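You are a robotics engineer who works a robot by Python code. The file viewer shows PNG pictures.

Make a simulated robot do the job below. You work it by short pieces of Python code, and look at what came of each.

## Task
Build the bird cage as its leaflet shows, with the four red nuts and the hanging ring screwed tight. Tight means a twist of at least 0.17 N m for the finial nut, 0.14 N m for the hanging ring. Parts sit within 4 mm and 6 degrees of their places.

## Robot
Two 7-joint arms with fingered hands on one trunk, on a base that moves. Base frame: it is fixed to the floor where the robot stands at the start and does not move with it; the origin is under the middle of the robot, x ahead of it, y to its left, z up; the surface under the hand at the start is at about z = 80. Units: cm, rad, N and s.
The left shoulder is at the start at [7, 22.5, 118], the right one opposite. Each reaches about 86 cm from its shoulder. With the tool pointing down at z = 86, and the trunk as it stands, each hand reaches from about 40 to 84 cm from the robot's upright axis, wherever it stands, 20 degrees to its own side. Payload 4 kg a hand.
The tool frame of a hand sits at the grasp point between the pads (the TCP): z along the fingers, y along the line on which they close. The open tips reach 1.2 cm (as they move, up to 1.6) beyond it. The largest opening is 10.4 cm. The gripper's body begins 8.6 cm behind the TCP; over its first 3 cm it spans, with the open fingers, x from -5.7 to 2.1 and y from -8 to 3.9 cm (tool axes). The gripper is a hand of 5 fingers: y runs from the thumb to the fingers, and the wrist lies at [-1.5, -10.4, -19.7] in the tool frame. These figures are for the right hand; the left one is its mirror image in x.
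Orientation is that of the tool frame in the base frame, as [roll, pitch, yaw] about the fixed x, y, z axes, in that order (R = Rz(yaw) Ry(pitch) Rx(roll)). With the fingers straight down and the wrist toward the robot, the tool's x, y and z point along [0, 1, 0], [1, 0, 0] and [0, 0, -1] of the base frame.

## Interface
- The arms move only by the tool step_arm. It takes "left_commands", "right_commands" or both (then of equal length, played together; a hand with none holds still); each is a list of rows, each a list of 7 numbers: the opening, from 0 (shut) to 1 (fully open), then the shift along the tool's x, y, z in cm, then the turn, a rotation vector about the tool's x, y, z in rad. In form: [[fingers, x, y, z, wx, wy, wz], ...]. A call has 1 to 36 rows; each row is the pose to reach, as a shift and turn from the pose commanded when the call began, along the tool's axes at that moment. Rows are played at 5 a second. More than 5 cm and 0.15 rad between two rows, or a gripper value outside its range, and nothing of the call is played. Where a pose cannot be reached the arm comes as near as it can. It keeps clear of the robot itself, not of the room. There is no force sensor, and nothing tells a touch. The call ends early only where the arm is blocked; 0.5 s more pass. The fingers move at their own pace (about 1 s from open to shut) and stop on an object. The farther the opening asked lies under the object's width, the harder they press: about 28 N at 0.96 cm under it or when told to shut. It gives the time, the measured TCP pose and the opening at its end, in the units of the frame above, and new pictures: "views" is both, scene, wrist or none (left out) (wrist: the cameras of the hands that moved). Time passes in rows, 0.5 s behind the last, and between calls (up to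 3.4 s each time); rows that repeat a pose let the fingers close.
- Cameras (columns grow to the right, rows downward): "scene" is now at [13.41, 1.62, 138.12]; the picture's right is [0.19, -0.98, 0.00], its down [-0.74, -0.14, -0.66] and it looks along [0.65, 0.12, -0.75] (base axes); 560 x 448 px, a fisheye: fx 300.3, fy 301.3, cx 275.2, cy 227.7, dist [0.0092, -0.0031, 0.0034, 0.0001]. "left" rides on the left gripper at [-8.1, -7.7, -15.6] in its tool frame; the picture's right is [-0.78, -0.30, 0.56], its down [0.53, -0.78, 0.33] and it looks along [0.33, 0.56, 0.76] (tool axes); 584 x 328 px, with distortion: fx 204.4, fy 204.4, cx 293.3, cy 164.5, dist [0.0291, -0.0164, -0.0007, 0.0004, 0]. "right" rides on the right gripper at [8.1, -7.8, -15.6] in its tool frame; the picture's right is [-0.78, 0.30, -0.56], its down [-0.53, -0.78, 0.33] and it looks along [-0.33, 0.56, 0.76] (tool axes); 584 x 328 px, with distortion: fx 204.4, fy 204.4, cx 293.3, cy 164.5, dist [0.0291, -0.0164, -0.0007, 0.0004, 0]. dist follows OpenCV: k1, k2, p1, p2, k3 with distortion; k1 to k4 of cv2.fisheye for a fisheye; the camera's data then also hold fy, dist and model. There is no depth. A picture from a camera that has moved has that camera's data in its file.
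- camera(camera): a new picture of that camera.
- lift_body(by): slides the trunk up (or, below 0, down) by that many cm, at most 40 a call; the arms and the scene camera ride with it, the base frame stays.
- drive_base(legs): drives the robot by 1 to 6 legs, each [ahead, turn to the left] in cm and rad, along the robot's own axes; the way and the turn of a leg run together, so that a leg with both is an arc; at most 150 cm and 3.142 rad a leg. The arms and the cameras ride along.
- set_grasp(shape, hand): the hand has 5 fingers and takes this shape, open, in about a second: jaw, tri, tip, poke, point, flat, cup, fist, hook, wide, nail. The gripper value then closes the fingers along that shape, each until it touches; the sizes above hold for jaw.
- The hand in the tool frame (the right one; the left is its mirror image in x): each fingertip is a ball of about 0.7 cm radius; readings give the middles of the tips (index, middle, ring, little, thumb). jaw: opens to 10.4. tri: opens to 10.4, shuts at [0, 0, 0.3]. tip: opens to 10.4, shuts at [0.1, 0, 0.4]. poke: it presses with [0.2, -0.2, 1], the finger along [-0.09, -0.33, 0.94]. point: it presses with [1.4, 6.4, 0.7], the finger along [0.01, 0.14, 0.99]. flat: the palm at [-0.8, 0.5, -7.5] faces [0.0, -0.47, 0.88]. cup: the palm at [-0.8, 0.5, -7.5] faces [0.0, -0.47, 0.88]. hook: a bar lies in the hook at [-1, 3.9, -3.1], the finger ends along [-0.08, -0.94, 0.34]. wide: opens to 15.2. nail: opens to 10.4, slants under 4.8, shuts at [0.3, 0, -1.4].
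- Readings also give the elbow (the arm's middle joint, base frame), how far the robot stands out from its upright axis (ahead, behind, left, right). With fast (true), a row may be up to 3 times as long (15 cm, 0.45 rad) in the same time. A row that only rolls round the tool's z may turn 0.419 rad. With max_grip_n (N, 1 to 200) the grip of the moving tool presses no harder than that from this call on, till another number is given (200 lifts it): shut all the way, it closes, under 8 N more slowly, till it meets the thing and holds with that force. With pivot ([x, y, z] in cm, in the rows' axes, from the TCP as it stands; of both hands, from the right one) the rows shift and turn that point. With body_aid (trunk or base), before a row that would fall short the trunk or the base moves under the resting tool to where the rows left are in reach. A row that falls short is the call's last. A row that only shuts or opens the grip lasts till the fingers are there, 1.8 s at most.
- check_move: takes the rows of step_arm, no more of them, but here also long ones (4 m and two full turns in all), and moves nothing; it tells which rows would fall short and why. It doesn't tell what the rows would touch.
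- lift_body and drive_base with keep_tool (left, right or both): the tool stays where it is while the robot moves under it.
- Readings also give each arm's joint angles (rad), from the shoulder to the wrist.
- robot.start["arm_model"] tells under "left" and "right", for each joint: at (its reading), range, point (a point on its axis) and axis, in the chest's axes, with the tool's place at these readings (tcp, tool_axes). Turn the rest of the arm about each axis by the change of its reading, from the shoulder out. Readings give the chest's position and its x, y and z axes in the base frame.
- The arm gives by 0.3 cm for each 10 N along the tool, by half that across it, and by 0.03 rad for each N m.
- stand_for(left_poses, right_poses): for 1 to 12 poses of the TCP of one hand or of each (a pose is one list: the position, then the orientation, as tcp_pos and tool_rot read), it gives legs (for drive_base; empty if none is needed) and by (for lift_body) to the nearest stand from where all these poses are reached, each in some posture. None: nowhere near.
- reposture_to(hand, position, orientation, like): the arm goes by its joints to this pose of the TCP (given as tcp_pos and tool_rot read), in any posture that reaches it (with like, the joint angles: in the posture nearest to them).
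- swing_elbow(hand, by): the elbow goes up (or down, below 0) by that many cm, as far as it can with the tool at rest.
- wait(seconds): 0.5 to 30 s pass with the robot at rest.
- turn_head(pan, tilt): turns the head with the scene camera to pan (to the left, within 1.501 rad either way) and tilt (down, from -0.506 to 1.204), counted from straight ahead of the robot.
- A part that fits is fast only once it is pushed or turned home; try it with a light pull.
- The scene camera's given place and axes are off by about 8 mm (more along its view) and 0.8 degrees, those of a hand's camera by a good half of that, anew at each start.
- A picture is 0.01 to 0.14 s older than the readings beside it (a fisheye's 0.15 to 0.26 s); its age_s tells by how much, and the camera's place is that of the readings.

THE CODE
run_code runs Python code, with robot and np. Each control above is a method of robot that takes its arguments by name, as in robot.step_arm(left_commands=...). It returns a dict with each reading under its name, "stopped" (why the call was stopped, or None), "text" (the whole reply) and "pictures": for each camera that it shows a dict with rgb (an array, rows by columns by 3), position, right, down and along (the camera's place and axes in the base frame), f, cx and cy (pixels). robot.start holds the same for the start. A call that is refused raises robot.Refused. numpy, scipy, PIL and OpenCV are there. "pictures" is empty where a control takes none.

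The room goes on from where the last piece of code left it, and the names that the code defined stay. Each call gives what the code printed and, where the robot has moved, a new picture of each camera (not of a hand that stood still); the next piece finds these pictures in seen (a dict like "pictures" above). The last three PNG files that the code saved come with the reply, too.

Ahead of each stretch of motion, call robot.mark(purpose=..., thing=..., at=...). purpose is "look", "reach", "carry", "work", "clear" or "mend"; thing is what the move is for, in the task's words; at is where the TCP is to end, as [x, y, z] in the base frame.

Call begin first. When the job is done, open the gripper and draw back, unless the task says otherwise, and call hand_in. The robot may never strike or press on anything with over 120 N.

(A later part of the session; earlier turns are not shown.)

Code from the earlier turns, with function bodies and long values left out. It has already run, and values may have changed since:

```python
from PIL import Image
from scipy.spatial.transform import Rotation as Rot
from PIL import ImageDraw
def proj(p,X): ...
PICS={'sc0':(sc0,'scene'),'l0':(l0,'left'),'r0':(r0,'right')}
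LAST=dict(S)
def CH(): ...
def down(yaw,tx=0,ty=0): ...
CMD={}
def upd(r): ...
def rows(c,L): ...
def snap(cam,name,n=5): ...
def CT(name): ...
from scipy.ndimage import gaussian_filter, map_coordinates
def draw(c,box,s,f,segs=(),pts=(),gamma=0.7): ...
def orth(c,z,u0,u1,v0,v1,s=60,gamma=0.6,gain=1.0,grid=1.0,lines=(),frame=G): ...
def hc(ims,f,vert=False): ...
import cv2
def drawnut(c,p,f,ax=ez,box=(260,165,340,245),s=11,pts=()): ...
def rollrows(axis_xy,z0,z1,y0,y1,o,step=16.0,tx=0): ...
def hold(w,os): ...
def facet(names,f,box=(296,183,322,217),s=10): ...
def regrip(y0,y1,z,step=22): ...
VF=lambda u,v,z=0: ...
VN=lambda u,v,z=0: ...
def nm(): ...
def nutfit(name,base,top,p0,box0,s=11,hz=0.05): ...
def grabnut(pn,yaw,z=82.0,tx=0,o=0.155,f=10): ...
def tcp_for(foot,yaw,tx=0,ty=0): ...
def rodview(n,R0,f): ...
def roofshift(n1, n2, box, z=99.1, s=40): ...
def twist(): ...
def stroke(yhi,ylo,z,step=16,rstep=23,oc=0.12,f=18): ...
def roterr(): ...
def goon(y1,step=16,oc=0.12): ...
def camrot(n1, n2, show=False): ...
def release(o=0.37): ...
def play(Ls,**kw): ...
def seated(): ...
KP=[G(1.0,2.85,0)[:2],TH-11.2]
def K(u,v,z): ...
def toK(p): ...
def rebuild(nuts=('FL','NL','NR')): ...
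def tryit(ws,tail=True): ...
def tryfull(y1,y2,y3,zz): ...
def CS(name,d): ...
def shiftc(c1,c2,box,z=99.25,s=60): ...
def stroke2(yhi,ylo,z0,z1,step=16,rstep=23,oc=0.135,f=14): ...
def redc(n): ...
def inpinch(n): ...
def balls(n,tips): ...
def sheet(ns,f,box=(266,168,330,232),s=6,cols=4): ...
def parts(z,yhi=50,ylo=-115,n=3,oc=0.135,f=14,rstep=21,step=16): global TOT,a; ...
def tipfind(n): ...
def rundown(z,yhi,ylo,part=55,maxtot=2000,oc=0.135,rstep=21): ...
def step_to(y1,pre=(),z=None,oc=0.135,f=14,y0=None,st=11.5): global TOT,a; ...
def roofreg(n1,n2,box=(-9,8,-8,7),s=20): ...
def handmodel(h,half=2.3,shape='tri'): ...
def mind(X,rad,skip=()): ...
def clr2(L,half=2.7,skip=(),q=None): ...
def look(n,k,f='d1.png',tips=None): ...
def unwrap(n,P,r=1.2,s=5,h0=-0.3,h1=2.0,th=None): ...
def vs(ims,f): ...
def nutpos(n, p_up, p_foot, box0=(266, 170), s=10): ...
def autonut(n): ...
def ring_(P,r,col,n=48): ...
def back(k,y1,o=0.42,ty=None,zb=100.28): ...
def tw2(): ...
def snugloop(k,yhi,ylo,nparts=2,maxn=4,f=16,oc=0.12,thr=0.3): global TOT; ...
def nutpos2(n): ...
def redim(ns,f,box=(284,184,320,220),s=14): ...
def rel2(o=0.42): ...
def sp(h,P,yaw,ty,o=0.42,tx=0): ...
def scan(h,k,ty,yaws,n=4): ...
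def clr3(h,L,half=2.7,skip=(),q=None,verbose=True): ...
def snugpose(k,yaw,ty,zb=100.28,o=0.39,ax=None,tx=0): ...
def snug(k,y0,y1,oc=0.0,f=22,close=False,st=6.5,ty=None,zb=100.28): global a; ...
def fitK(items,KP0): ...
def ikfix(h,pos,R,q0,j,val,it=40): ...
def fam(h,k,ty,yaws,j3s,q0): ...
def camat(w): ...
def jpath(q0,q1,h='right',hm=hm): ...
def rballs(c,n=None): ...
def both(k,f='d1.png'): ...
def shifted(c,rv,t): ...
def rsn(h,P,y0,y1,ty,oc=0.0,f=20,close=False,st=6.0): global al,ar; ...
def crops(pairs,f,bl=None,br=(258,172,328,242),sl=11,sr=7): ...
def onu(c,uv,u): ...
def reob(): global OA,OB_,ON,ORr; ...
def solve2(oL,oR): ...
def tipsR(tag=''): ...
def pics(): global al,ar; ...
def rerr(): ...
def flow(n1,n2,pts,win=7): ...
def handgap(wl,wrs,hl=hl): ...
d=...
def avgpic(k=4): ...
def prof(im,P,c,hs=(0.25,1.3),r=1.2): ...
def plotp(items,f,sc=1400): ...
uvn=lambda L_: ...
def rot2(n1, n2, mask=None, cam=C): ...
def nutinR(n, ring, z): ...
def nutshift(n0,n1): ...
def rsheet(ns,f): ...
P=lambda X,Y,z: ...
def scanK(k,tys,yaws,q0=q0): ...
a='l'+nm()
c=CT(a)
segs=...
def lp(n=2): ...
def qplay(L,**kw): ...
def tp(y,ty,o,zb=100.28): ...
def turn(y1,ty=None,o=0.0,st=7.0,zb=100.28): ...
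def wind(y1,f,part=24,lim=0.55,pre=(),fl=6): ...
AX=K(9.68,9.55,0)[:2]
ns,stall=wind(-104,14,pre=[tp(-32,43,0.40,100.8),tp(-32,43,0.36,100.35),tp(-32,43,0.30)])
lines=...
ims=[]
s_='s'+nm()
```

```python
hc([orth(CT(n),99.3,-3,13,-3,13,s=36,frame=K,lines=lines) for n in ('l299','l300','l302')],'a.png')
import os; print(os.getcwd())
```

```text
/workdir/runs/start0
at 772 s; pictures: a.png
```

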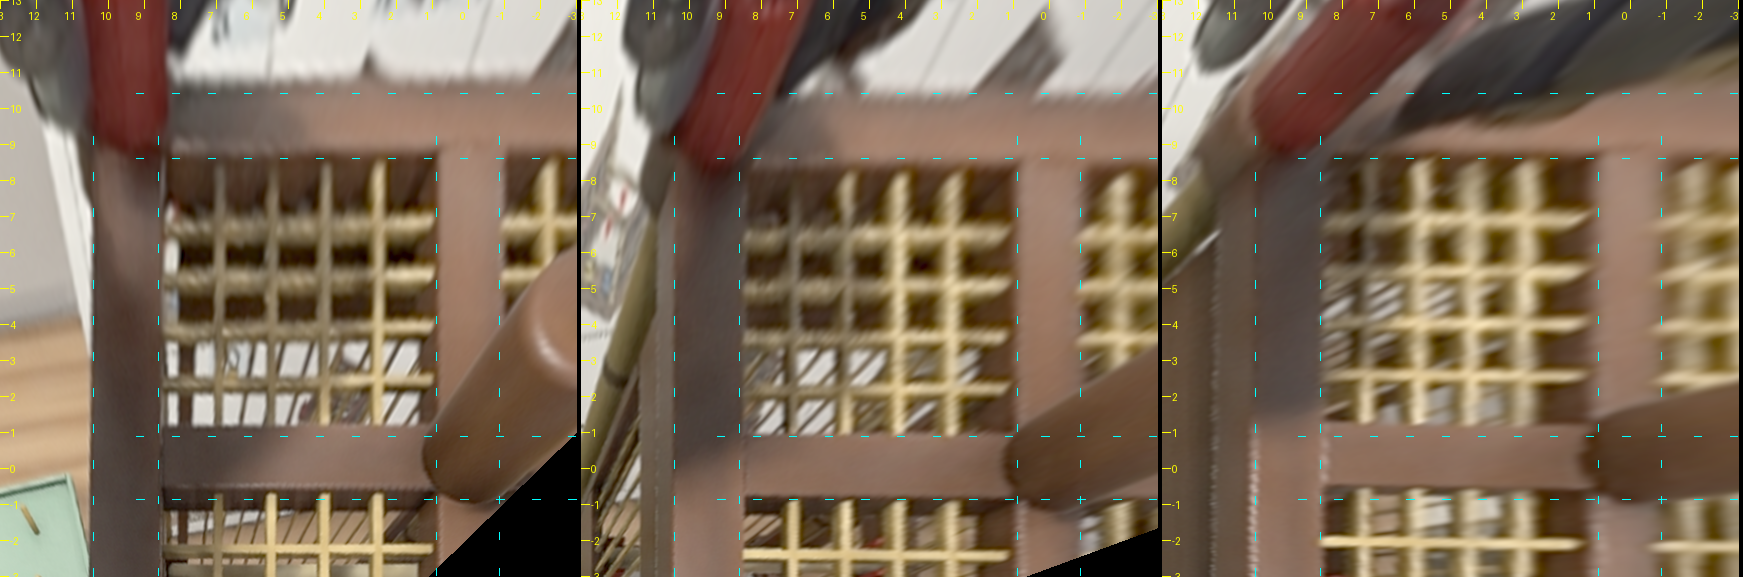

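```python
for n in ['l297']+ns:
    p=PICS[n][0]; w=p['cmd']['left']; R=Rot.from_euler('xyz',p['read']['left_tool_rot']).as_matrix()
    print(n,w[3],(np.array(p['read']['left_tcp_pos'])-w[:3]).round(2),np.degrees(Rot.from_matrix(R@down(*w[3:6]).T).as_rotvec()).round(2))
def lateral(n,P,hs=(0.9,1.45),show=False):
    # sideways offsets of the two silhouette edges of a nut's base from the axis P (cm, + = to the camera's left)
    c=CT(n); d=np.r_[P[:2],0]-np.r_[c['position'][:2],0]; d/=np.linalg.norm(d); e=np.cross([0,0,1],d)
    ss=np.arange(-2.2,2.2,0.02); H=np.linspace(*hs,8); Sg,Hg=np.meshgrid(ss,H); X=np.r_[P[:2],99.35]+Sg.ravel()[:,None]*e+Hg.ravel()[:,None]*np.array([0,0,1.]); uv=proj(c,X)
    im=np.stack([map_coordinates(c['rgb'][...,k].astype(float),[uv[:,1],uv[:,0]],order=3) for k in range(3)],-1).reshape(Sg.shape+(3,)).mean(0)
    red=im[:,0]-0.5*(im[:,1]+im[:,2]); m=np.median(red[np.abs(ss)<0.6]); i0=np.abs(ss).argmin()
    g=im[:,1]; gin=np.median(g[np.abs(ss)<0.6])
    hi=i0+np.argmax(red[i0:]<0.55*m); lo=i0-np.argmax(red[:i0+1][::-1]<0.55*m)
    return e,(ss[lo]+ss[hi])/2,ss[hi]-ss[lo]
for n in ['l297','l298','l299','l302']: print(n,lateral(n,AX))
```

```text
l297 -31.999999999999957 [-0.   -0.14  0.09] [-0.04 -0.01  0.02]
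l298 -32.0 [0.07 0.01 0.  ] [-0.04 -0.01  0.02]
l299 -56.0 [-0.04 -0.03  0.09] [ 0.16 -0.28  0.13]
l300 -80.0 [ 0.07 -0.06  0.15] [ 0.24 -0.28  0.38]
l301 -104.0 [-0.09 -0.03 -0.06] [-0.    0.09 -0.23]
l302 -104.0 [ 0.18 -0.07  0.06] [ 0.06 -0.04 -0.15]
l297 (array([-0.56,  0.83,  0.  ]), np.float64(0.05000000000000182), np.float64(2.260000000000002))
l298 (array([-0.55,  0.83,  0.  ]), np.float64(-0.03999999999999826), np.float64(2.320000000000002))
l299 (array([-0.17,  0.99,  0.  ]), np.float64(-0.14999999999999836), np.float64(2.100000000000002))
l302 (array([ 0.62,  0.78, -0.  ]), np.float64(0.08000000000000185), np.float64(2.360000000000002))
at 772 s; pictures: none, as the robot has not moved
```

```python
def recentre(ns,maxd=0.6):
    global AX
    A=[];b=[]
    for n in ns:
        e,o,wd=lateral(n,AX); print('      ',n,round(o,2),round(wd,2))
        if 2.15<wd<2.6: A.append(e[:2]); b.append(o)
    if not A: return
    A=np.r_[np.array(A),0.25*np.eye(2)]; b=np.r_[b,0,0]; d=np.linalg.lstsq(A,b,rcond=None)[0]; print('      shift',d.round(2))
    assert np.linalg.norm(d)<maxd; AX=AX+d
def swing(y,ty=None,o=0.40):
    qplay(turn(y,ty,o=o,st=8.3)); return lp(4)[0]
robot.mark(purpose='work',thing='far-left red nut',at=[round(float(x),1) for x in tp(-104,43,0)[:3]])
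b=swing(-32); recentre([ns[-1],b])
ns,stall=wind(-104,8,lim=0.36,pre=[tp(-32,43,0.30)])
print(ns,stall); sheet([b]+ns,'a.png',cols=3,s=7); redim(ns,'b.png',s=10)
```

```text
l304 t 774.1 yaw -32.0 [[-0.03, 2.84, 0.39], [0.02, -2.85, 0.27]] gap 5.69 tw (-0.05, 0.12)
       l302 0.08 2.36
       l304 -0.15 2.22
      shift [ 0.18 -0.05]
    l305 t 775.9 yaw -32.0 [[-0.06, 1.61, 0.41], [0.02, -1.68, 0.33]] gap 3.29 tw (-0.08, 0.08)
    l306 t 777.1 yaw -56.0 [[0.06, 1.77, 0.51], [-0.12, -1.6, 0.18]] gap 3.39 tw (0.18, 0.33)
    l307 t 778.3 yaw -80.0 [[-0.01, 1.63, 0.31], [-0.12, -1.78, 0.23]] gap 3.41 tw (0.11, 0.08)
    l308 t 779.5 yaw -104.0 [[0.06, 1.4, 0.46], [-0.02, -1.68, 0.18]] gap 3.09 tw (0.08, 0.28)
    l309 t 781.0 yaw -104.0 [[0.04, 2.69, 0.32], [-0.06, -2.67, 0.3]] gap 5.36 tw (0.1, 0.02)
['l305', 'l306', 'l307', 'l308', 'l309'] False
at 781 s; pictures: scene, a.png, b.png
```

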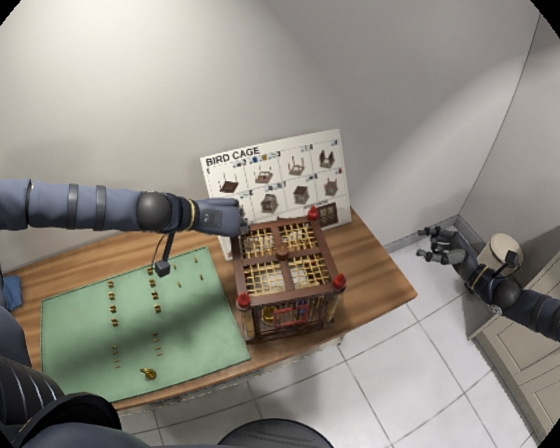

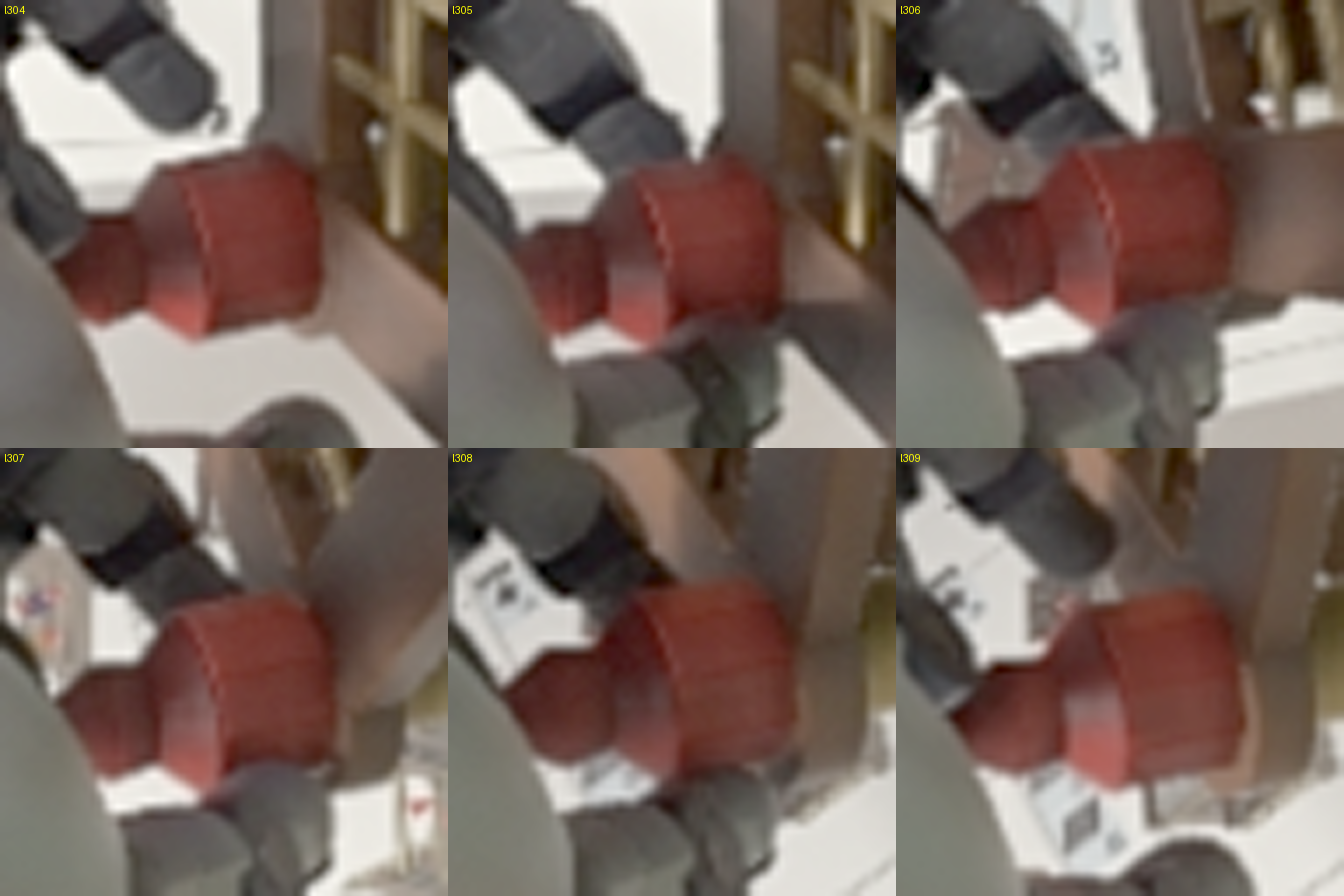

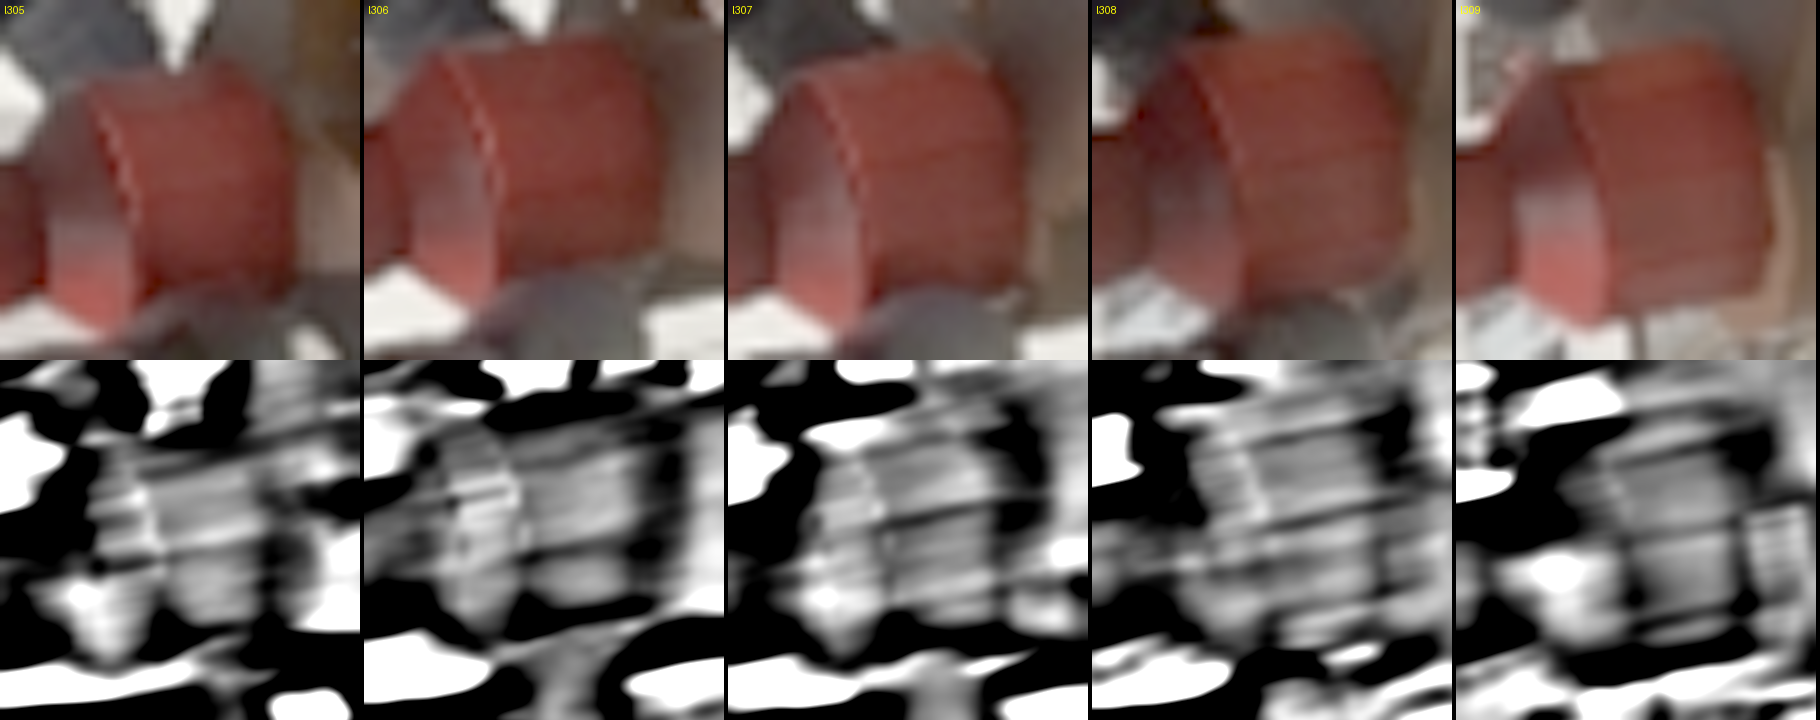

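```python
def nutP(n,P=None,dz=0):
    # nut's place in picture n: sideways from its upper silhouette edge and the shoulder's two edges
    P=AX if P is None else P
    e,o,wd=lateral(n,P,hs=(1.55,1.75)); return np.r_[P[:2]+e[:2]*o,99.35+dz],o,wd
def uw(n,P,th,s=5,span=130):
    c=CT(n); ts=np.arange(th-span,th+span,1/s); hs=np.arange(2.0,-0.3,-0.025); Tg,Hg=np.meshgrid(np.radians(ts),hs); r=1.2
    X=np.c_[P[0]+r*np.cos(Tg).ravel(),P[1]+r*np.sin(Tg).ravel(),P[2]+Hg.ravel()]; uv=proj(c,X)
    im=np.stack([map_coordinates(c['rgb'][...,k].astype(float),[uv[:,1],uv[:,0]],order=3,mode='nearest') for k in range(3)],-1).reshape(Tg.shape+(3,))
    d=c['position']-P; t0=np.degrees(np.arctan2(d[1],d[0])); vis=np.abs((ts-t0+180)%360-180)<75
    g=im.sum(2); band=g[(hs>0.35)&(hs<1.25)].mean(0); hp=(band-cv2.GaussianBlur(band[None],(0,0),35)[0])/np.median(band[vis])
    im=np.clip(im/np.percentile(im[(hs>0.25)&(hs<1.25)][:,vis,0],70)*0.6,0,1); im[:,~vis]=0; hp[~vis]=-1
    I=Image.fromarray((np.vstack([im,np.repeat(np.repeat(np.clip(0.5+hp*9,0,1)[None,:,None],3,2),36,0)])*255).astype(np.uint8)); D=ImageDraw.Draw(I)
    for t in np.arange(np.ceil(ts[0]/10)*10,ts[-1],10): x=(t-ts[0])*s; D.line([(x,0),(x,8)],fill='yellow'); D.text((x-8,9),'%d'%t,fill='yellow')
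    D.text((3,30),n+' %d'%PICS[n][0]['cmd']['left'][3],fill='cyan'); return I
def uws(ns,f,P=None):
    ims=[]; P0=AX if P is None else P
    d=np.mean([CT(n)['position'][:2]-P0[:2] for n in ns],0); th=np.degrees(np.arctan2(d[1],d[0]))%360
    for n in ns:
        Q,o,wd=nutP(n,P); print(n,round(o,2),round(wd,2),end=' | '); ims.append(uw(n,Q,th))
    W=Image.new('RGB',(ims[0].size[0],sum(i.size[1] for i in ims))); y=0
    for i in ims: W.paste(i,(0,y)); y+=i.size[1]
    W.save(f)
uws(['l298','l299','l300','l302','l304','l305','l306','l307','l308','l309'],'a.png')
```

```text
l298 0.28 2.48 | l299 0.12 2.32 | l300 0.0 2.04 | l302 -0.19 2.9 | l304 0.06 2.6 | l305 0.14 2.28 | l306 -0.25 2.38 | l307 0.03 2.34 | l308 -0.19 2.14 | l309 -0.24 2.64 |
at 781 s; pictures: a.png
```

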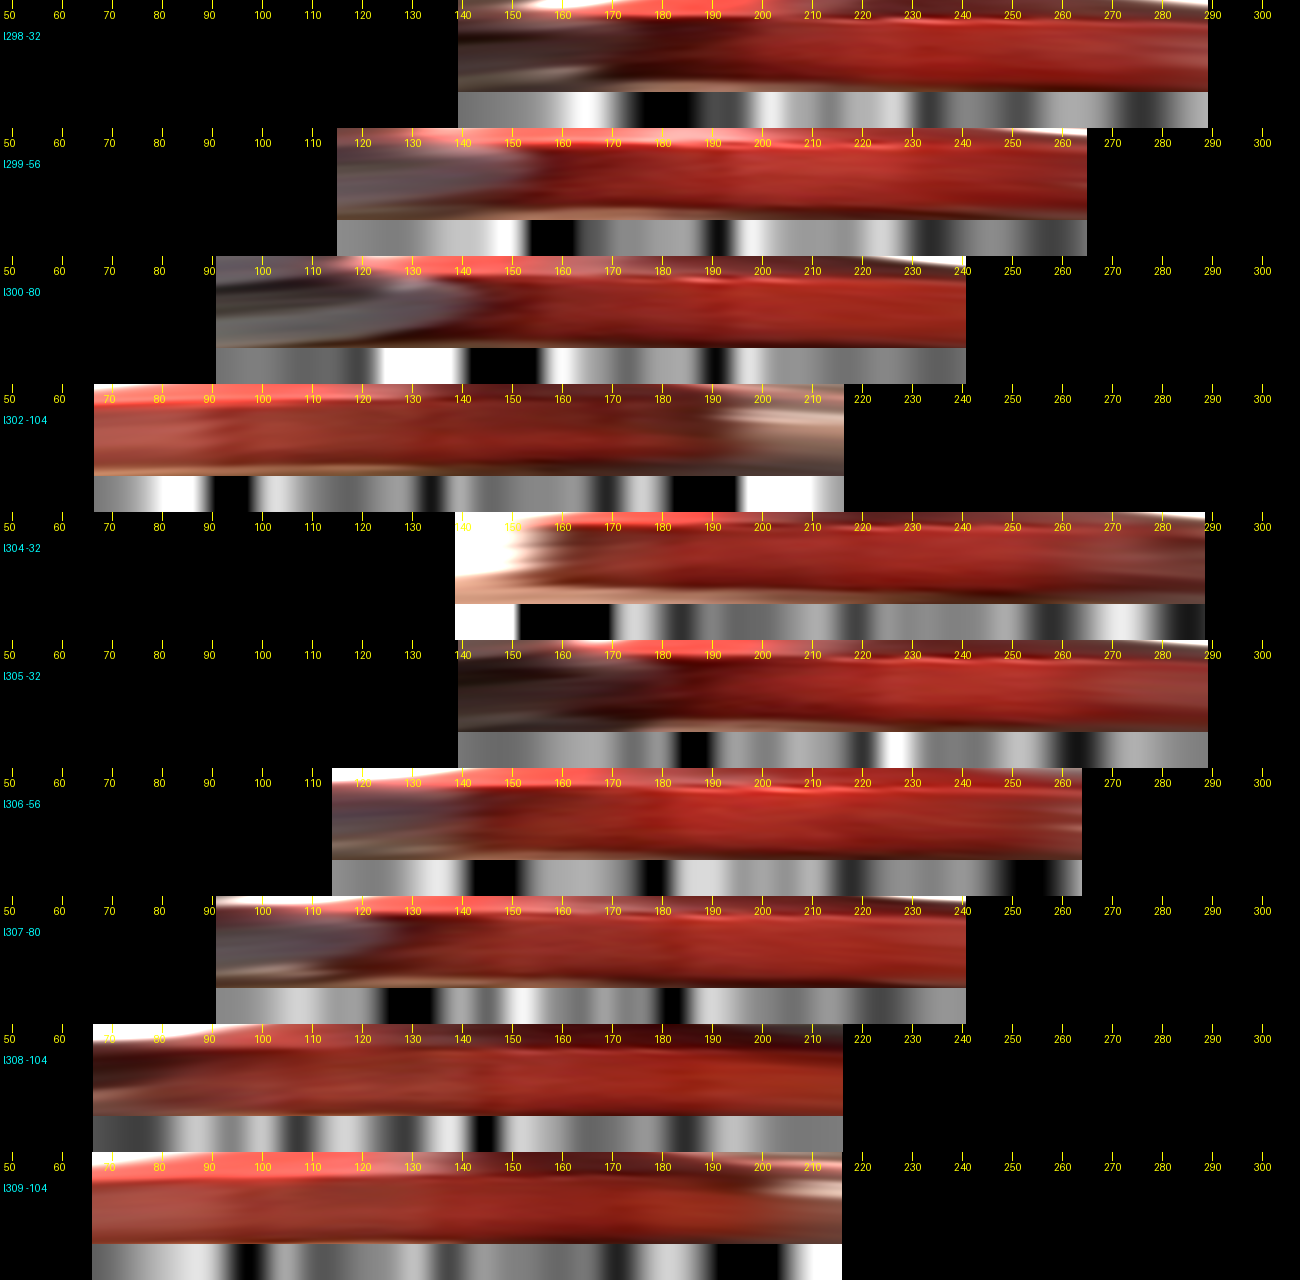

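```python
for n in ['l302','l304','l309']:
    p=PICS[n][0]; w=p['cmd']['left']; e,o,wd=lateral(n,AX); er=np.array(p['read']['left_tcp_pos'])-w[:3]
    print(n,w[3],'lat',round(o,2),'wd',round(wd,2),'pose err',er.round(2),'along e',round(float(er@e),2))
ims=[]
for n in ('l304','l305','l307','l309'):
    drawnut(CT(n),np.r_[AX,99.35],'t.png',box=(272,175,332,235),s=8); ims.append(Image.open('t.png').copy())
hc(ims,'b.png')
hc([orth(CT(n),99.3,-3,13,-3,13,s=36,frame=K,lines=lines) for n in ('l304','l307','l309')],'a.png')
os.remove('t.png'); print(toK(np.r_[AX,0]))
```

```text
l302 -104.0 lat 0.01 wd 2.38 pose err [ 0.18 -0.07  0.06] along e 0.06
l304 -32.0 lat -0.01 wd 2.26 pose err [ 0.16 -0.07 -0.11] along e -0.15
l309 -104.0 lat -0.14 wd 2.6 pose err [ 0.14 -0.07  0.12] along e 0.03
[9.85 9.49 0.  ]
at 781 s; pictures: b.png, a.png
```

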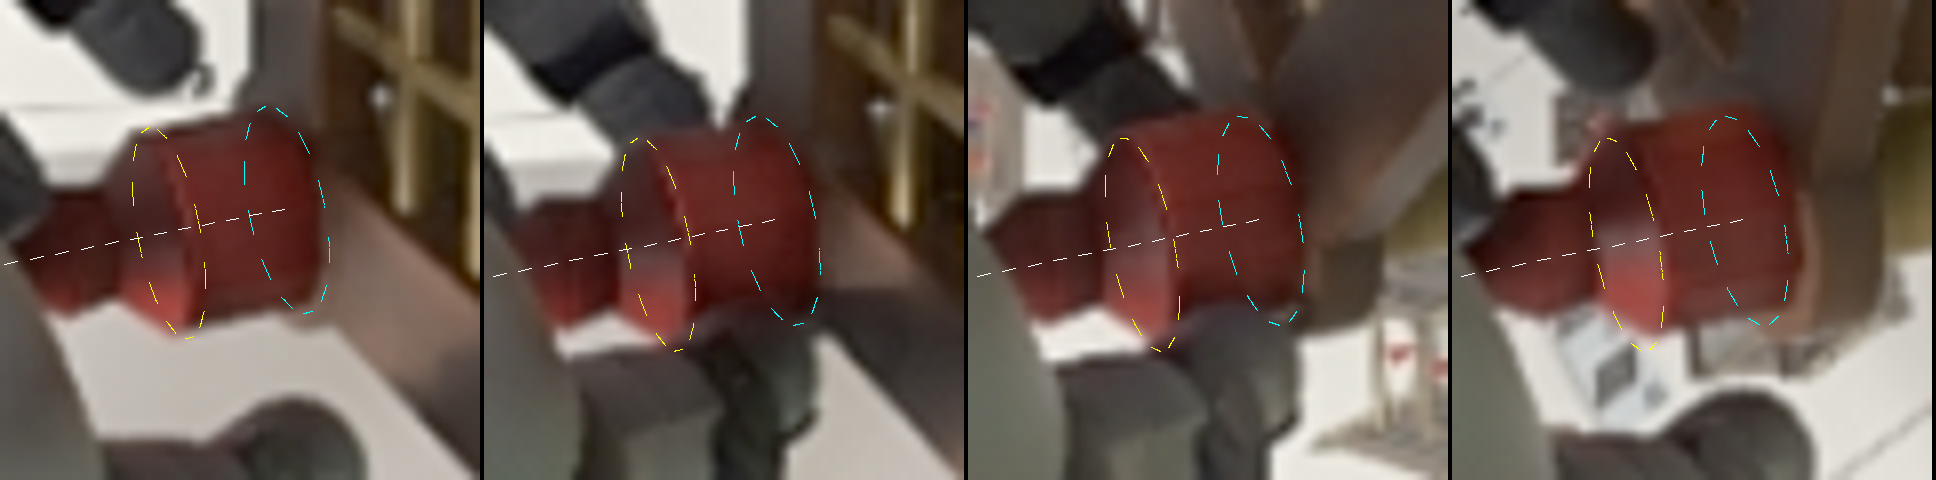

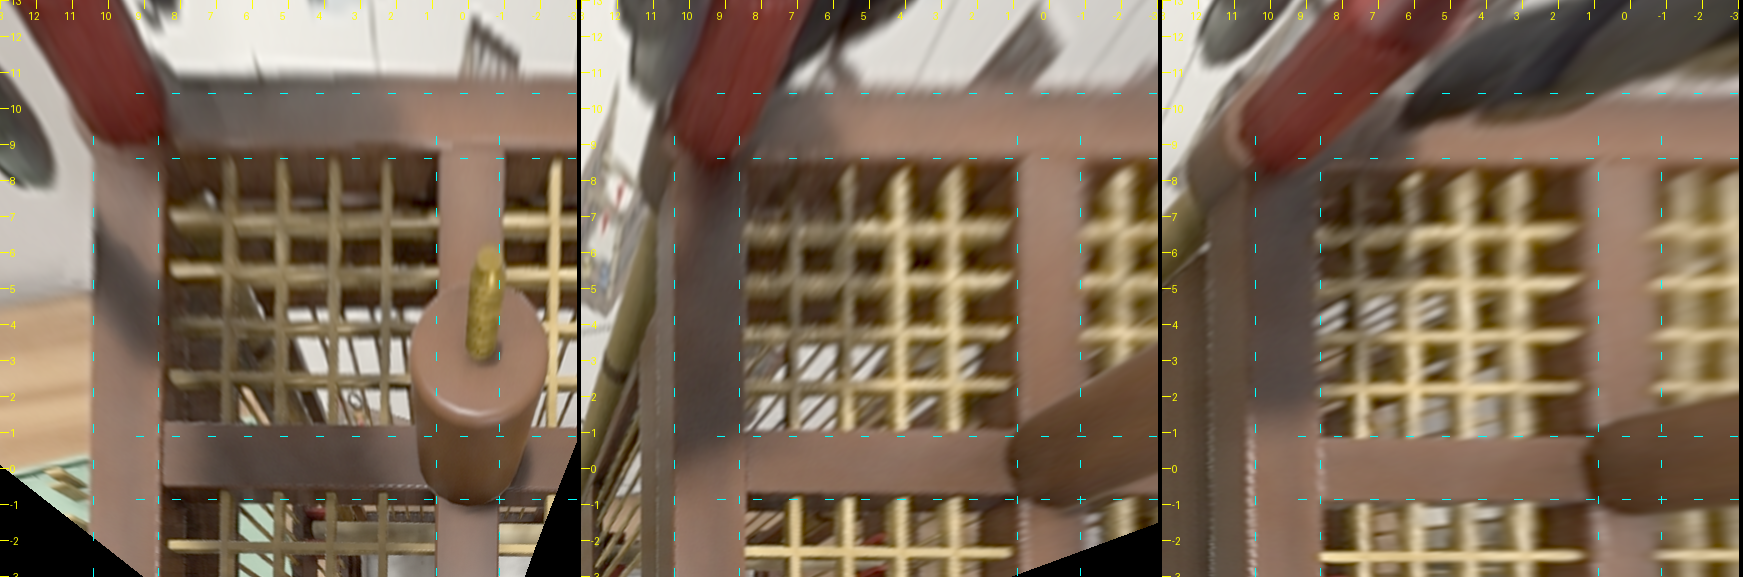

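```python
def firm(y1,f=20,pre=()):
    ns=[]; qplay(list(pre)+hold(pre[-1] if len(pre) else CMD['left'],[0.0]),max_grip_n=6); a,g,d=lp(1); ns.append(a)
    if g>3.2:
        qplay(turn(y1,st=7.6),max_grip_n=f); a,g,d=lp(1); ns.append(a)
    else: print('pinch off centre')
    qplay(hold(CMD['left'],[0.38])); a,g,d=lp(5); ns.append(a); return ns
b=swing(-32); e1,o1,w1_=lateral('l309',AX); e2,o2,w2_=lateral(b,AX); print(o2,w2_)
assert 2.15<w2_<2.6
d=np.linalg.solve(np.array([e1[:2],e2[:2]]),[-0.17,o2]); print(d); assert np.linalg.norm(d)<0.5; AX=AX+d
robot.mark(purpose='work',thing='far-left red nut',at=[round(float(x),1) for x in tp(-62,43,0)[:3]])
ns=firm(-62,20,pre=[tp(-32,43,0.30)])
sheet([b]+ns,'a.png',cols=4,s=7); redim([b]+ns,'b.png',s=12)
```

```text
l310 t 783.5 yaw -32.0 [[-0.02, 2.73, 0.4], [-0.02, -2.88, 0.29]] gap 5.61 tw (0.0, 0.11)
0.41000000000000214 2.380000000000002
[-0.49  0.17]
Traceback (most recent call last):
  File "code413", line 9, in <module>
    d=np.linalg.solve(np.array([e1[:2],e2[:2]]),[-0.17,o2]); print(d); assert np.linalg.norm(d)<0.5; AX=AX+d
                                                                              ^^^^^^^^^^^^^^^^^^^^^
AssertionError
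at 783 s; pictures: scene, left
```

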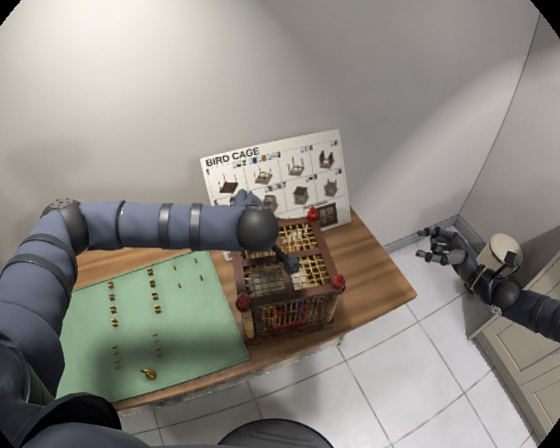

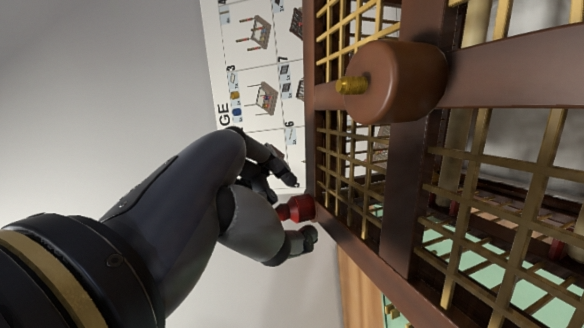

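```python
print(toK(np.r_[AX+d,0]), np.array(LAST['left_tcp_pos'])-CMD['left'][:3])
drawnut(CT(b),np.r_[AX+d,99.35],'b.png',box=(272,175,332,235),s=10)
hc([orth(CT(n),99.3,-3,13,-3,13,s=40,frame=K,lines=lines) for n in ('l297',b)],'a.png')
```

```text
[9.38 9.7  0.  ] [-0.   -0.    0.02]
at 783 s; pictures: b.png, a.png
```

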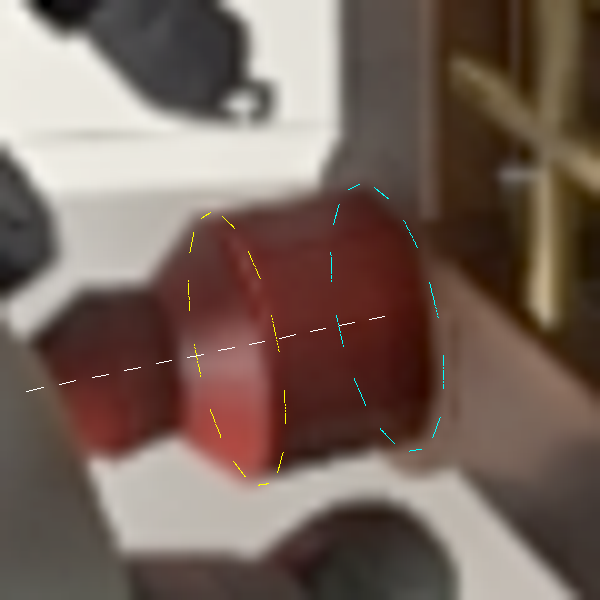

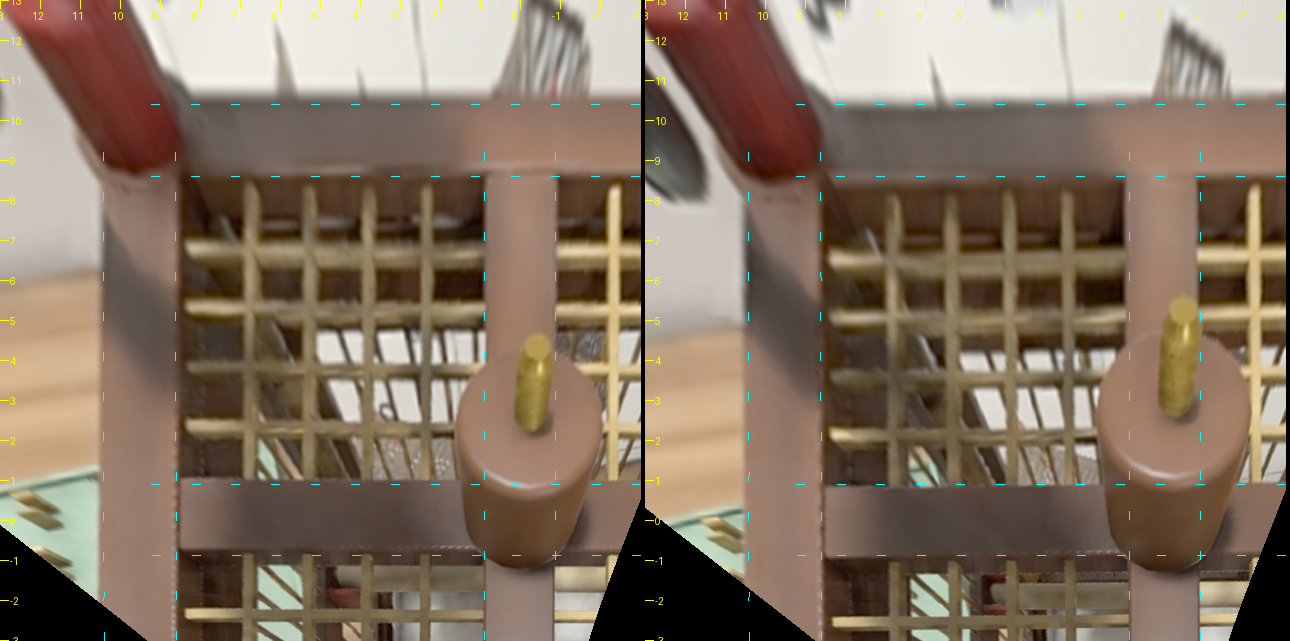

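```python
AX=K(9.39,9.67,0)[:2]
robot.mark(purpose='work',thing='far-left red nut',at=[round(float(x),1) for x in tp(-62,43,0)[:3]])
ns=firm(-62,20,pre=[tp(-32,43,0.33),tp(-32,43,0.28)])
sheet([b]+ns,'a.png',cols=4,s=7); redim([b]+ns,'b.png',s=12)
```

```text
l311 t 785.1 yaw -32.0 [[-0.03, 1.72, 0.42], [0.04, -1.85, 0.32]] gap 3.57 tw (-0.07, 0.1)
    l312 t 786.4 yaw -62.0 [[-0.15, 1.46, 0.33], [-0.21, -1.46, 0.19]] gap 2.92 tw (0.06, 0.14)
    l313 t 787.7 yaw -62.0 [[-0.01, 2.74, 0.36], [-0.11, -2.75, 0.22]] gap 5.49 tw (0.1, 0.14)
at 788 s; pictures: scene, left, a.png, b.png
```

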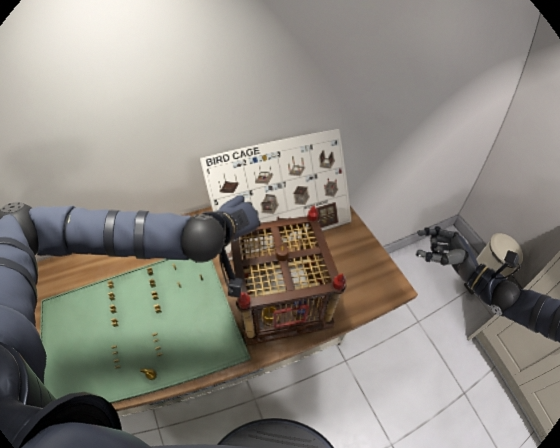

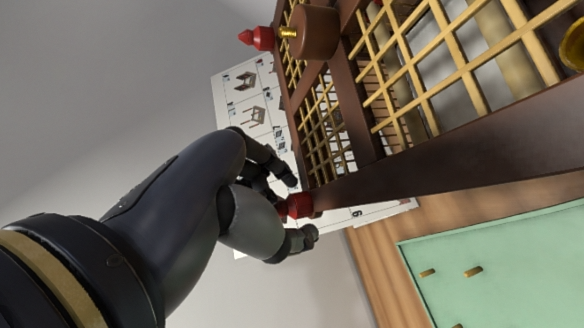

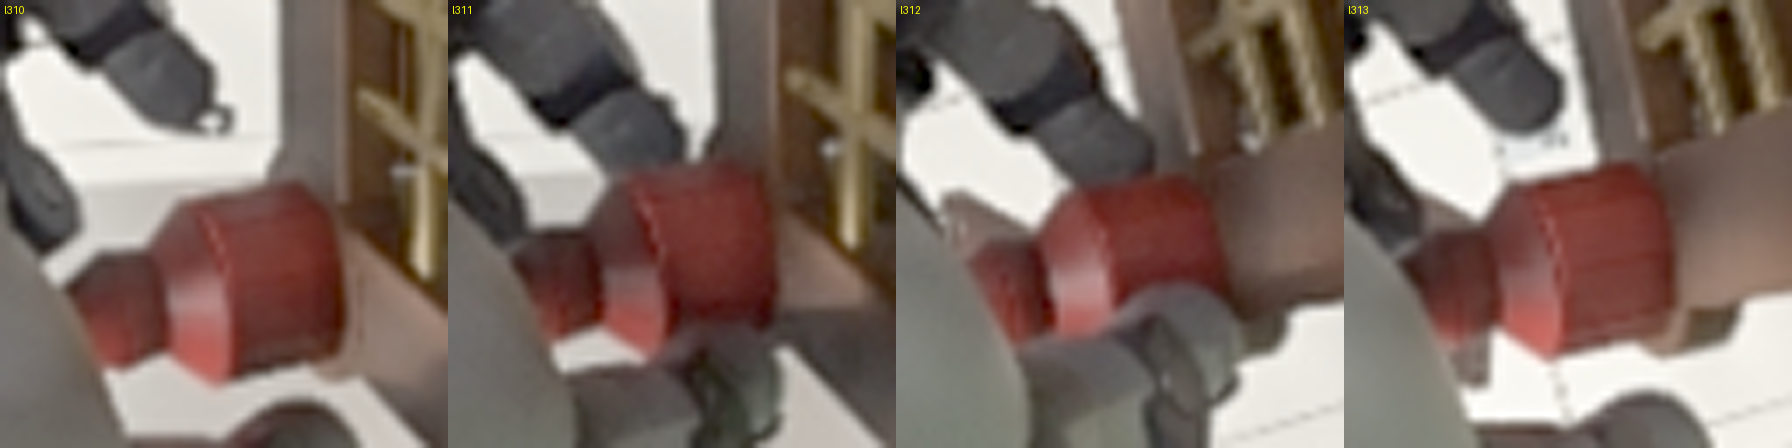

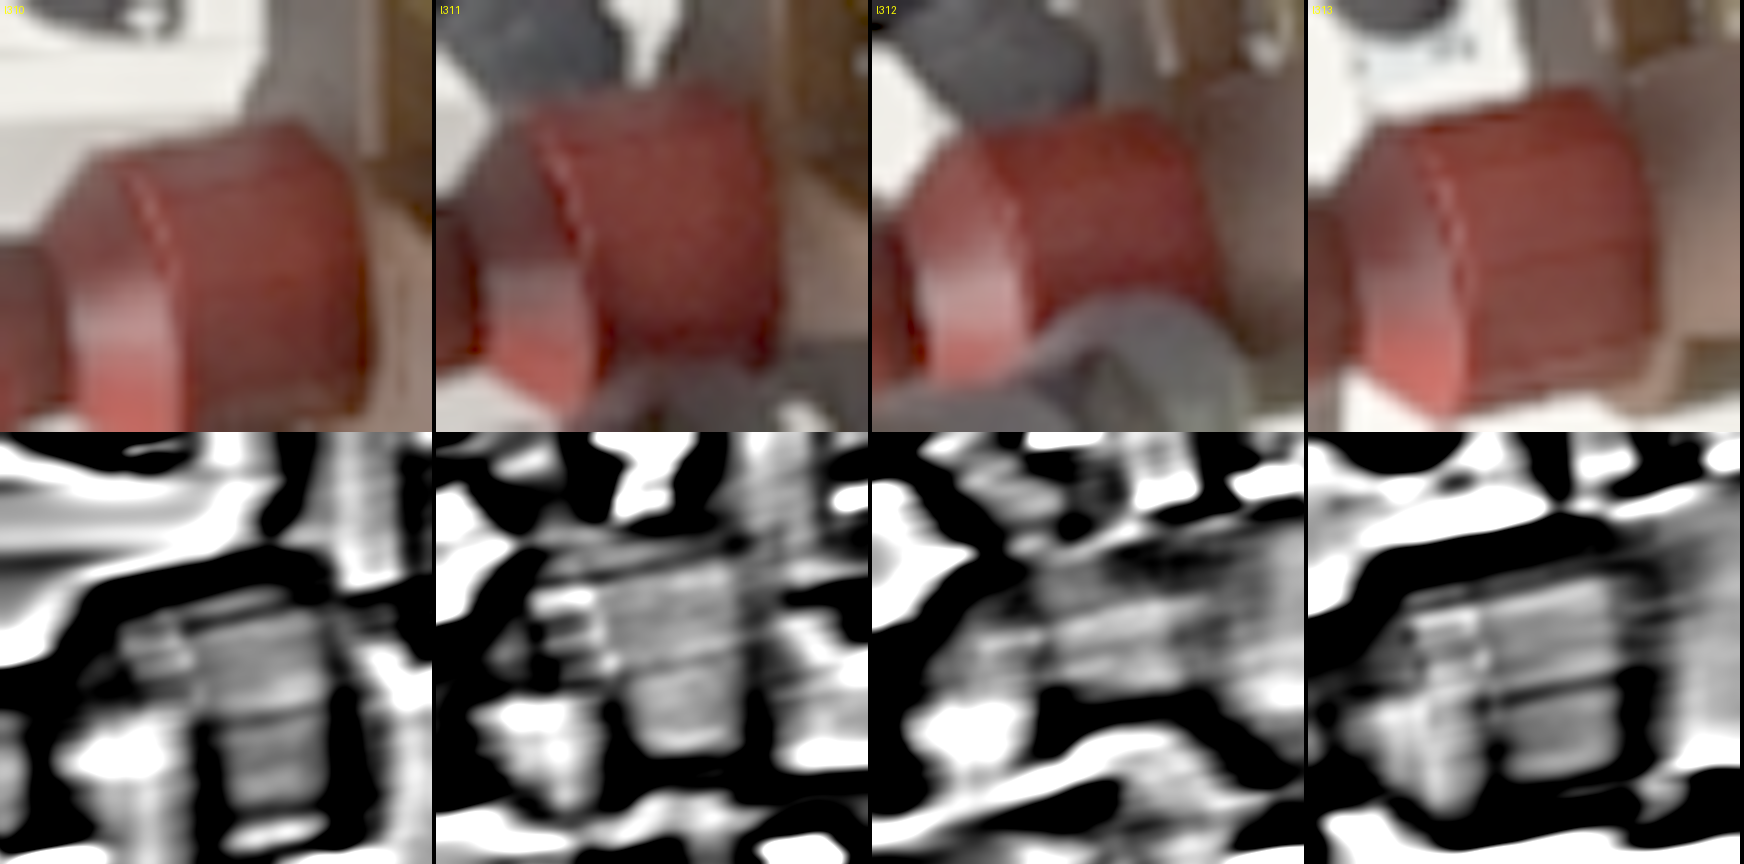

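```python
for n,(p,cam) in PICS.items():
    if cam=='left' and n[1:].isdigit() and 232<=int(n[1:])<=293 and 'read' in p:
        w=p['cmd']['left']; T=np.array(p['read']['left_fingertips'])[[0,4]]; d=T[0]-T[1]
        print(n,p['read']['time_s'],w.round(2).tolist(),'gap',np.linalg.norm(d).round(2),'d',d[[0,2]].round(2),'mean',T.mean(0).round(2))
```

```text
l232 688.5 [75.63, -16.11, 100.58, -80.0, 0.0, 43.0, 0.0] gap 2.57 d [0.18 0.21] mean [-0.14  0.08  0.26]
l233 689.7 [75.63, -16.05, 100.58, -98.0, 0.0, 43.0, 0.0] gap 2.55 d [0.26 0.17] mean [-0.09  0.17  0.32]
l234 691.3 [75.63, -16.05, 100.58, -98.0, 0.0, 43.0, 0.42] gap 5.86 d [-0.05  0.09] mean [0.02 0.   0.38]
l235 693.5 [75.75, -16.26, 100.58, -26.0, 0.0, 43.0, 0.42] gap 5.86 d [-0.05  0.09] mean [0.02 0.   0.38]
l236 696.0 [75.69, -16.23, 100.58, -44.0, 0.0, 43.0, 0.0] gap 2.48 d [0.03 0.19] mean [-0.1   0.01  0.16]
l237 697.1 [75.65, -16.17, 100.58, -62.0, 0.0, 43.0, 0.0] gap 2.71 d [0.33 0.3 ] mean [-0.22  0.06  0.25]
l238 698.1 [75.64, -16.13, 100.58, -74.0, 0.0, 43.0, 0.0] gap 2.62 d [0.59 0.32] mean [-0.32  0.15  0.33]
l239 699.0 [75.63, -16.09, 100.58, -86.0, 0.0, 43.0, 0.0] gap 2.57 d [0.7  0.26] mean [-0.38  0.19  0.36]
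l240 700.1 [75.63, -16.09, 100.58, -86.0, 0.0, 43.0, 0.42] gap 5.9 d [-0.03  0.1 ] mean [-0.04 -0.07  0.33]
l241 702.4 [75.81, -16.11, 100.57, -38.0, 0.0, 44.0, 0.42] gap 5.96 d [0.06 0.14] mean [ 0.01 -0.04  0.35]
l242 705.3 [75.81, -16.11, 100.57, -56.0, 0.0, 44.0, 0.0] gap 0.71 d [-0.61  0.26] mean [ 0.01  0.   -0.19]
l243 706.9 [75.81, -16.11, 100.57, -68.0, 0.0, 44.0, 0.0] gap 1.44 d [-0.98  0.21] mean [ 0.08 -0.06 -0.24]
l244 708.8 [75.81, -16.11, 100.57, -68.0, 0.0, 44.0, 0.5] gap 6.69 d [0.04 0.03] mean [-0.03 -0.07  0.38]
l246 715.8 [62.65, -2.83, 99.79, -40.0, -0.0, 28.0, 0.03] gap 1.79 d [-0.09  0.18] mean [-0.02 -0.12  0.32]
l248 725.5 [62.65, -2.83, 99.79, -40.0, -0.0, 28.0, 0.03] gap 1.79 d [-0.09  0.18] mean [-0.02 -0.12  0.32]
l250 727.4 [62.65, -2.83, 99.79, -40.0, -0.0, 28.0, 0.03] gap 1.97 d [-0.25  0.19] mean [-0.01 -0.05  0.4 ]
l252 730.0 [62.65, -2.83, 99.79, -40.0, -0.0, 28.0, 0.03] gap 2.24 d [-0.03  0.23] mean [0.02 0.09 0.4 ]
l255 730.0 [62.65, -2.83, 99.79, -40.0, -0.0, 28.0, 0.03] gap 2.24 d [-0.03  0.23] mean [0.02 0.09 0.4 ]
l256 730.0 [62.65, -2.83, 99.79, -40.0, -0.0, 28.0, 0.03] gap 2.24 d [-0.03  0.23] mean [0.02 0.09 0.4 ]
l257 730.0 [62.65, -2.83, 99.79, -40.0, -0.0, 28.0, 0.03] gap 2.24 d [-0.03  0.23] mean [0.02 0.09 0.4 ]
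l259 737.2 [62.65, -2.83, 101.79, -40.0, -0.0, 28.0, 0.03] gap 1.94 d [-0.13  0.08] mean [-0.02 -0.05  0.33]
l261 738.7 [62.65, -2.83, 101.79, -40.0, -0.0, 28.0, 0.03] gap 1.94 d [-0.13  0.08] mean [-0.02 -0.05  0.33]
l263 739.2 [62.65, -2.83, 101.79, -40.0, -0.0, 28.0, 0.03] gap 1.94 d [-0.13  0.08] mean [-0.02 -0.05  0.33]
l265 740.3 [62.65, -2.83, 101.79, -40.0, -0.0, 28.0, 0.03] gap 1.94 d [-0.13  0.08] mean [-0.02 -0.05  0.33]
l267 740.8 [62.65, -2.83, 101.79, -40.0, -0.0, 28.0, 0.03] gap 1.94 d [-0.13  0.08] mean [-0.02 -0.05  0.33]
l269 741.4 [62.65, -2.83, 101.79, -40.0, -0.0, 28.0, 0.03] gap 1.94 d [-0.13  0.08] mean [-0.02 -0.05  0.33]
l271 742.4 [62.65, -2.83, 101.79, -40.0, -0.0, 28.0, 0.03] gap 1.94 d [-0.13  0.08] mean [-0.02 -0.05  0.33]
l273 743.0 [62.65, -2.83, 101.79, -40.0, -0.0, 28.0, 0.03] gap 1.94 d [-0.13  0.08] mean [-0.02 -0.05  0.33]
l275 744.0 [62.65, -2.83, 101.79, -40.0, -0.0, 28.0, 0.03] gap 1.94 d [-0.13  0.08] mean [-0.02 -0.05  0.33]
l277 747.6 [74.68, -19.84, 106.6, -112.0, 0.0, 40.0, 0.03] gap 1.94 d [-0.13  0.08] mean [-0.02 -0.05  0.33]
l279 749.8 [74.68, -19.84, 106.6, -112.0, 0.0, 40.0, 0.03] gap 1.94 d [-0.13  0.08] mean [-0.02 -0.05  0.33]
l281 751.2 [74.68, -19.84, 106.6, -112.0, 0.0, 40.0, 0.03] gap 1.94 d [-0.13  0.08] mean [-0.02 -0.05  0.33]
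l283 754.1 [74.68, -19.84, 106.6, -112.0, 0.0, 40.0, 0.03] gap 1.94 d [-0.13  0.08] mean [-0.02 -0.05  0.33]
l285 754.8 [74.68, -19.84, 106.6, -112.0, 0.0, 40.0, 0.03] gap 1.94 d [-0.13  0.08] mean [-0.02 -0.05  0.33]
l287 756.8 [74.68, -19.84, 106.6, -112.0, 0.0, 40.0, 0.03] gap 1.94 d [-0.13  0.08] mean [-0.02 -0.05  0.33]
l289 758.5 [74.68, -19.84, 106.6, -112.0, 0.0, 40.0, 0.03] gap 1.94 d [-0.13  0.08] mean [-0.02 -0.05  0.33]
l291 760.7 [74.68, -19.84, 106.6, -112.0, 0.0, 40.0, 0.03] gap 1.94 d [-0.13  0.08] mean [-0.02 -0.05  0.33]
at 788 s; pictures: none, as the robot has not moved
```

```python
q0=np.array(LAST['left_joint angles'])
KP[0]=np.array(KP[0])+K(-0.05,0.1,0)[:2]-K(0,0,0)[:2]; reob()
scanK('FL',[60,68,75,82],range(-66,-150,-10),q0)
e,o,wd=lateral('l313',AX); print(e,o,wd)
drawnut(CT('l313'),np.r_[AX,99.35],'b.png',box=(272,175,332,235),s=10)
orth(CT('l313'),99.3,-3,13,-3,13,s=40,frame=K,lines=[(K(u,-10,99.3),K(u,10,99.3),'cyan') for u in (-0.88,0.88,8.6,10.4)]+[(K(-10,v,99.3),K(10,v,99.3),'cyan') for v in (-0.88,0.88,8.6,10.4)]).save('a.png'); print(toK(np.r_[AX,0]))
```

```text
FL 60 -66:-1.2nutNL m0.44 j6 -1.2 | -76:1.2roof_1 m0.42 j6 -1.0 | -86:1.1roof_1 m0.43 j6 -0.7 | -96:1.1roof_1 m0.47 j6 -0.5 | -106:1.1roof_1 m0.54 j6 -0.2 | -116:1.1roof_1 m0.64 j6 0.1 | -126:1.1roof_1 m0.75 j6 0.3 | -136:1.2roof_1 m0.88 j6 0.6 | -146:1.1roof_1 m1.03 j6 0.9
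FL 68 -66:-1.4discNL m0.47 j6 -1.3 | -76:0.8roof_1 m0.44 j6 -1.0 | -86:0.8roof_1 m0.44 j6 -0.7 | -96:0.8roof_1 m0.48 j6 -0.5 | -106:0.8roof_1 m0.55 j6 -0.2 | -116:0.8roof_1 m0.64 j6 0.1 | -126:0.8roof_1 m0.76 j6 0.4 | -136:0.9roof_1 m0.89 j6 0.7 | -146:0.8roof_1 m1.05 j6 0.9
FL 75 -66:-1.1tubeNL m0.50 j6 -1.3 | -76:0.5roof_1 m0.47 j6 -1.0 | -86:0.5roof_1 m0.47 j6 -0.8 | -96:0.5roof_1 m0.51 j6 -0.5 | -106:0.5roof_1 m0.57 j6 -0.2 | -116:0.5roof_1 m0.66 j6 0.3 | -126:0.5roof_1 m0.78 j6 0.6 | -136:0.6roof_1 m0.92 j6 0.9 | -146:0.5roof_1 m0.91 j6 1.1
FL 82 -66:-1.4nutNL m0.56 j6 -1.3 | -76:-0.0roof_1 m0.52 j6 -1.1 | -86:-0.1roof_1 m0.52 j6 -0.8 | -96:-0.1roof_1 m0.55 j6 -0.5 | -106:-0.1roof_1 m0.61 j6 -0.3 | -116:0.1roof_1 m0.70 j6 -0.4 | -126:0.2roof_1 m0.55 j6 -0.6 | -136:0.1roof_1 m0.38 j6 -0.8 | -146:0.2roof_1 m0.27 j6 -1.0
[-0.06  1.    0.  ] 0.11000000000000187 2.300000000000002
[9.44 9.57 0.  ]
at 788 s; pictures: b.png, a.png
```

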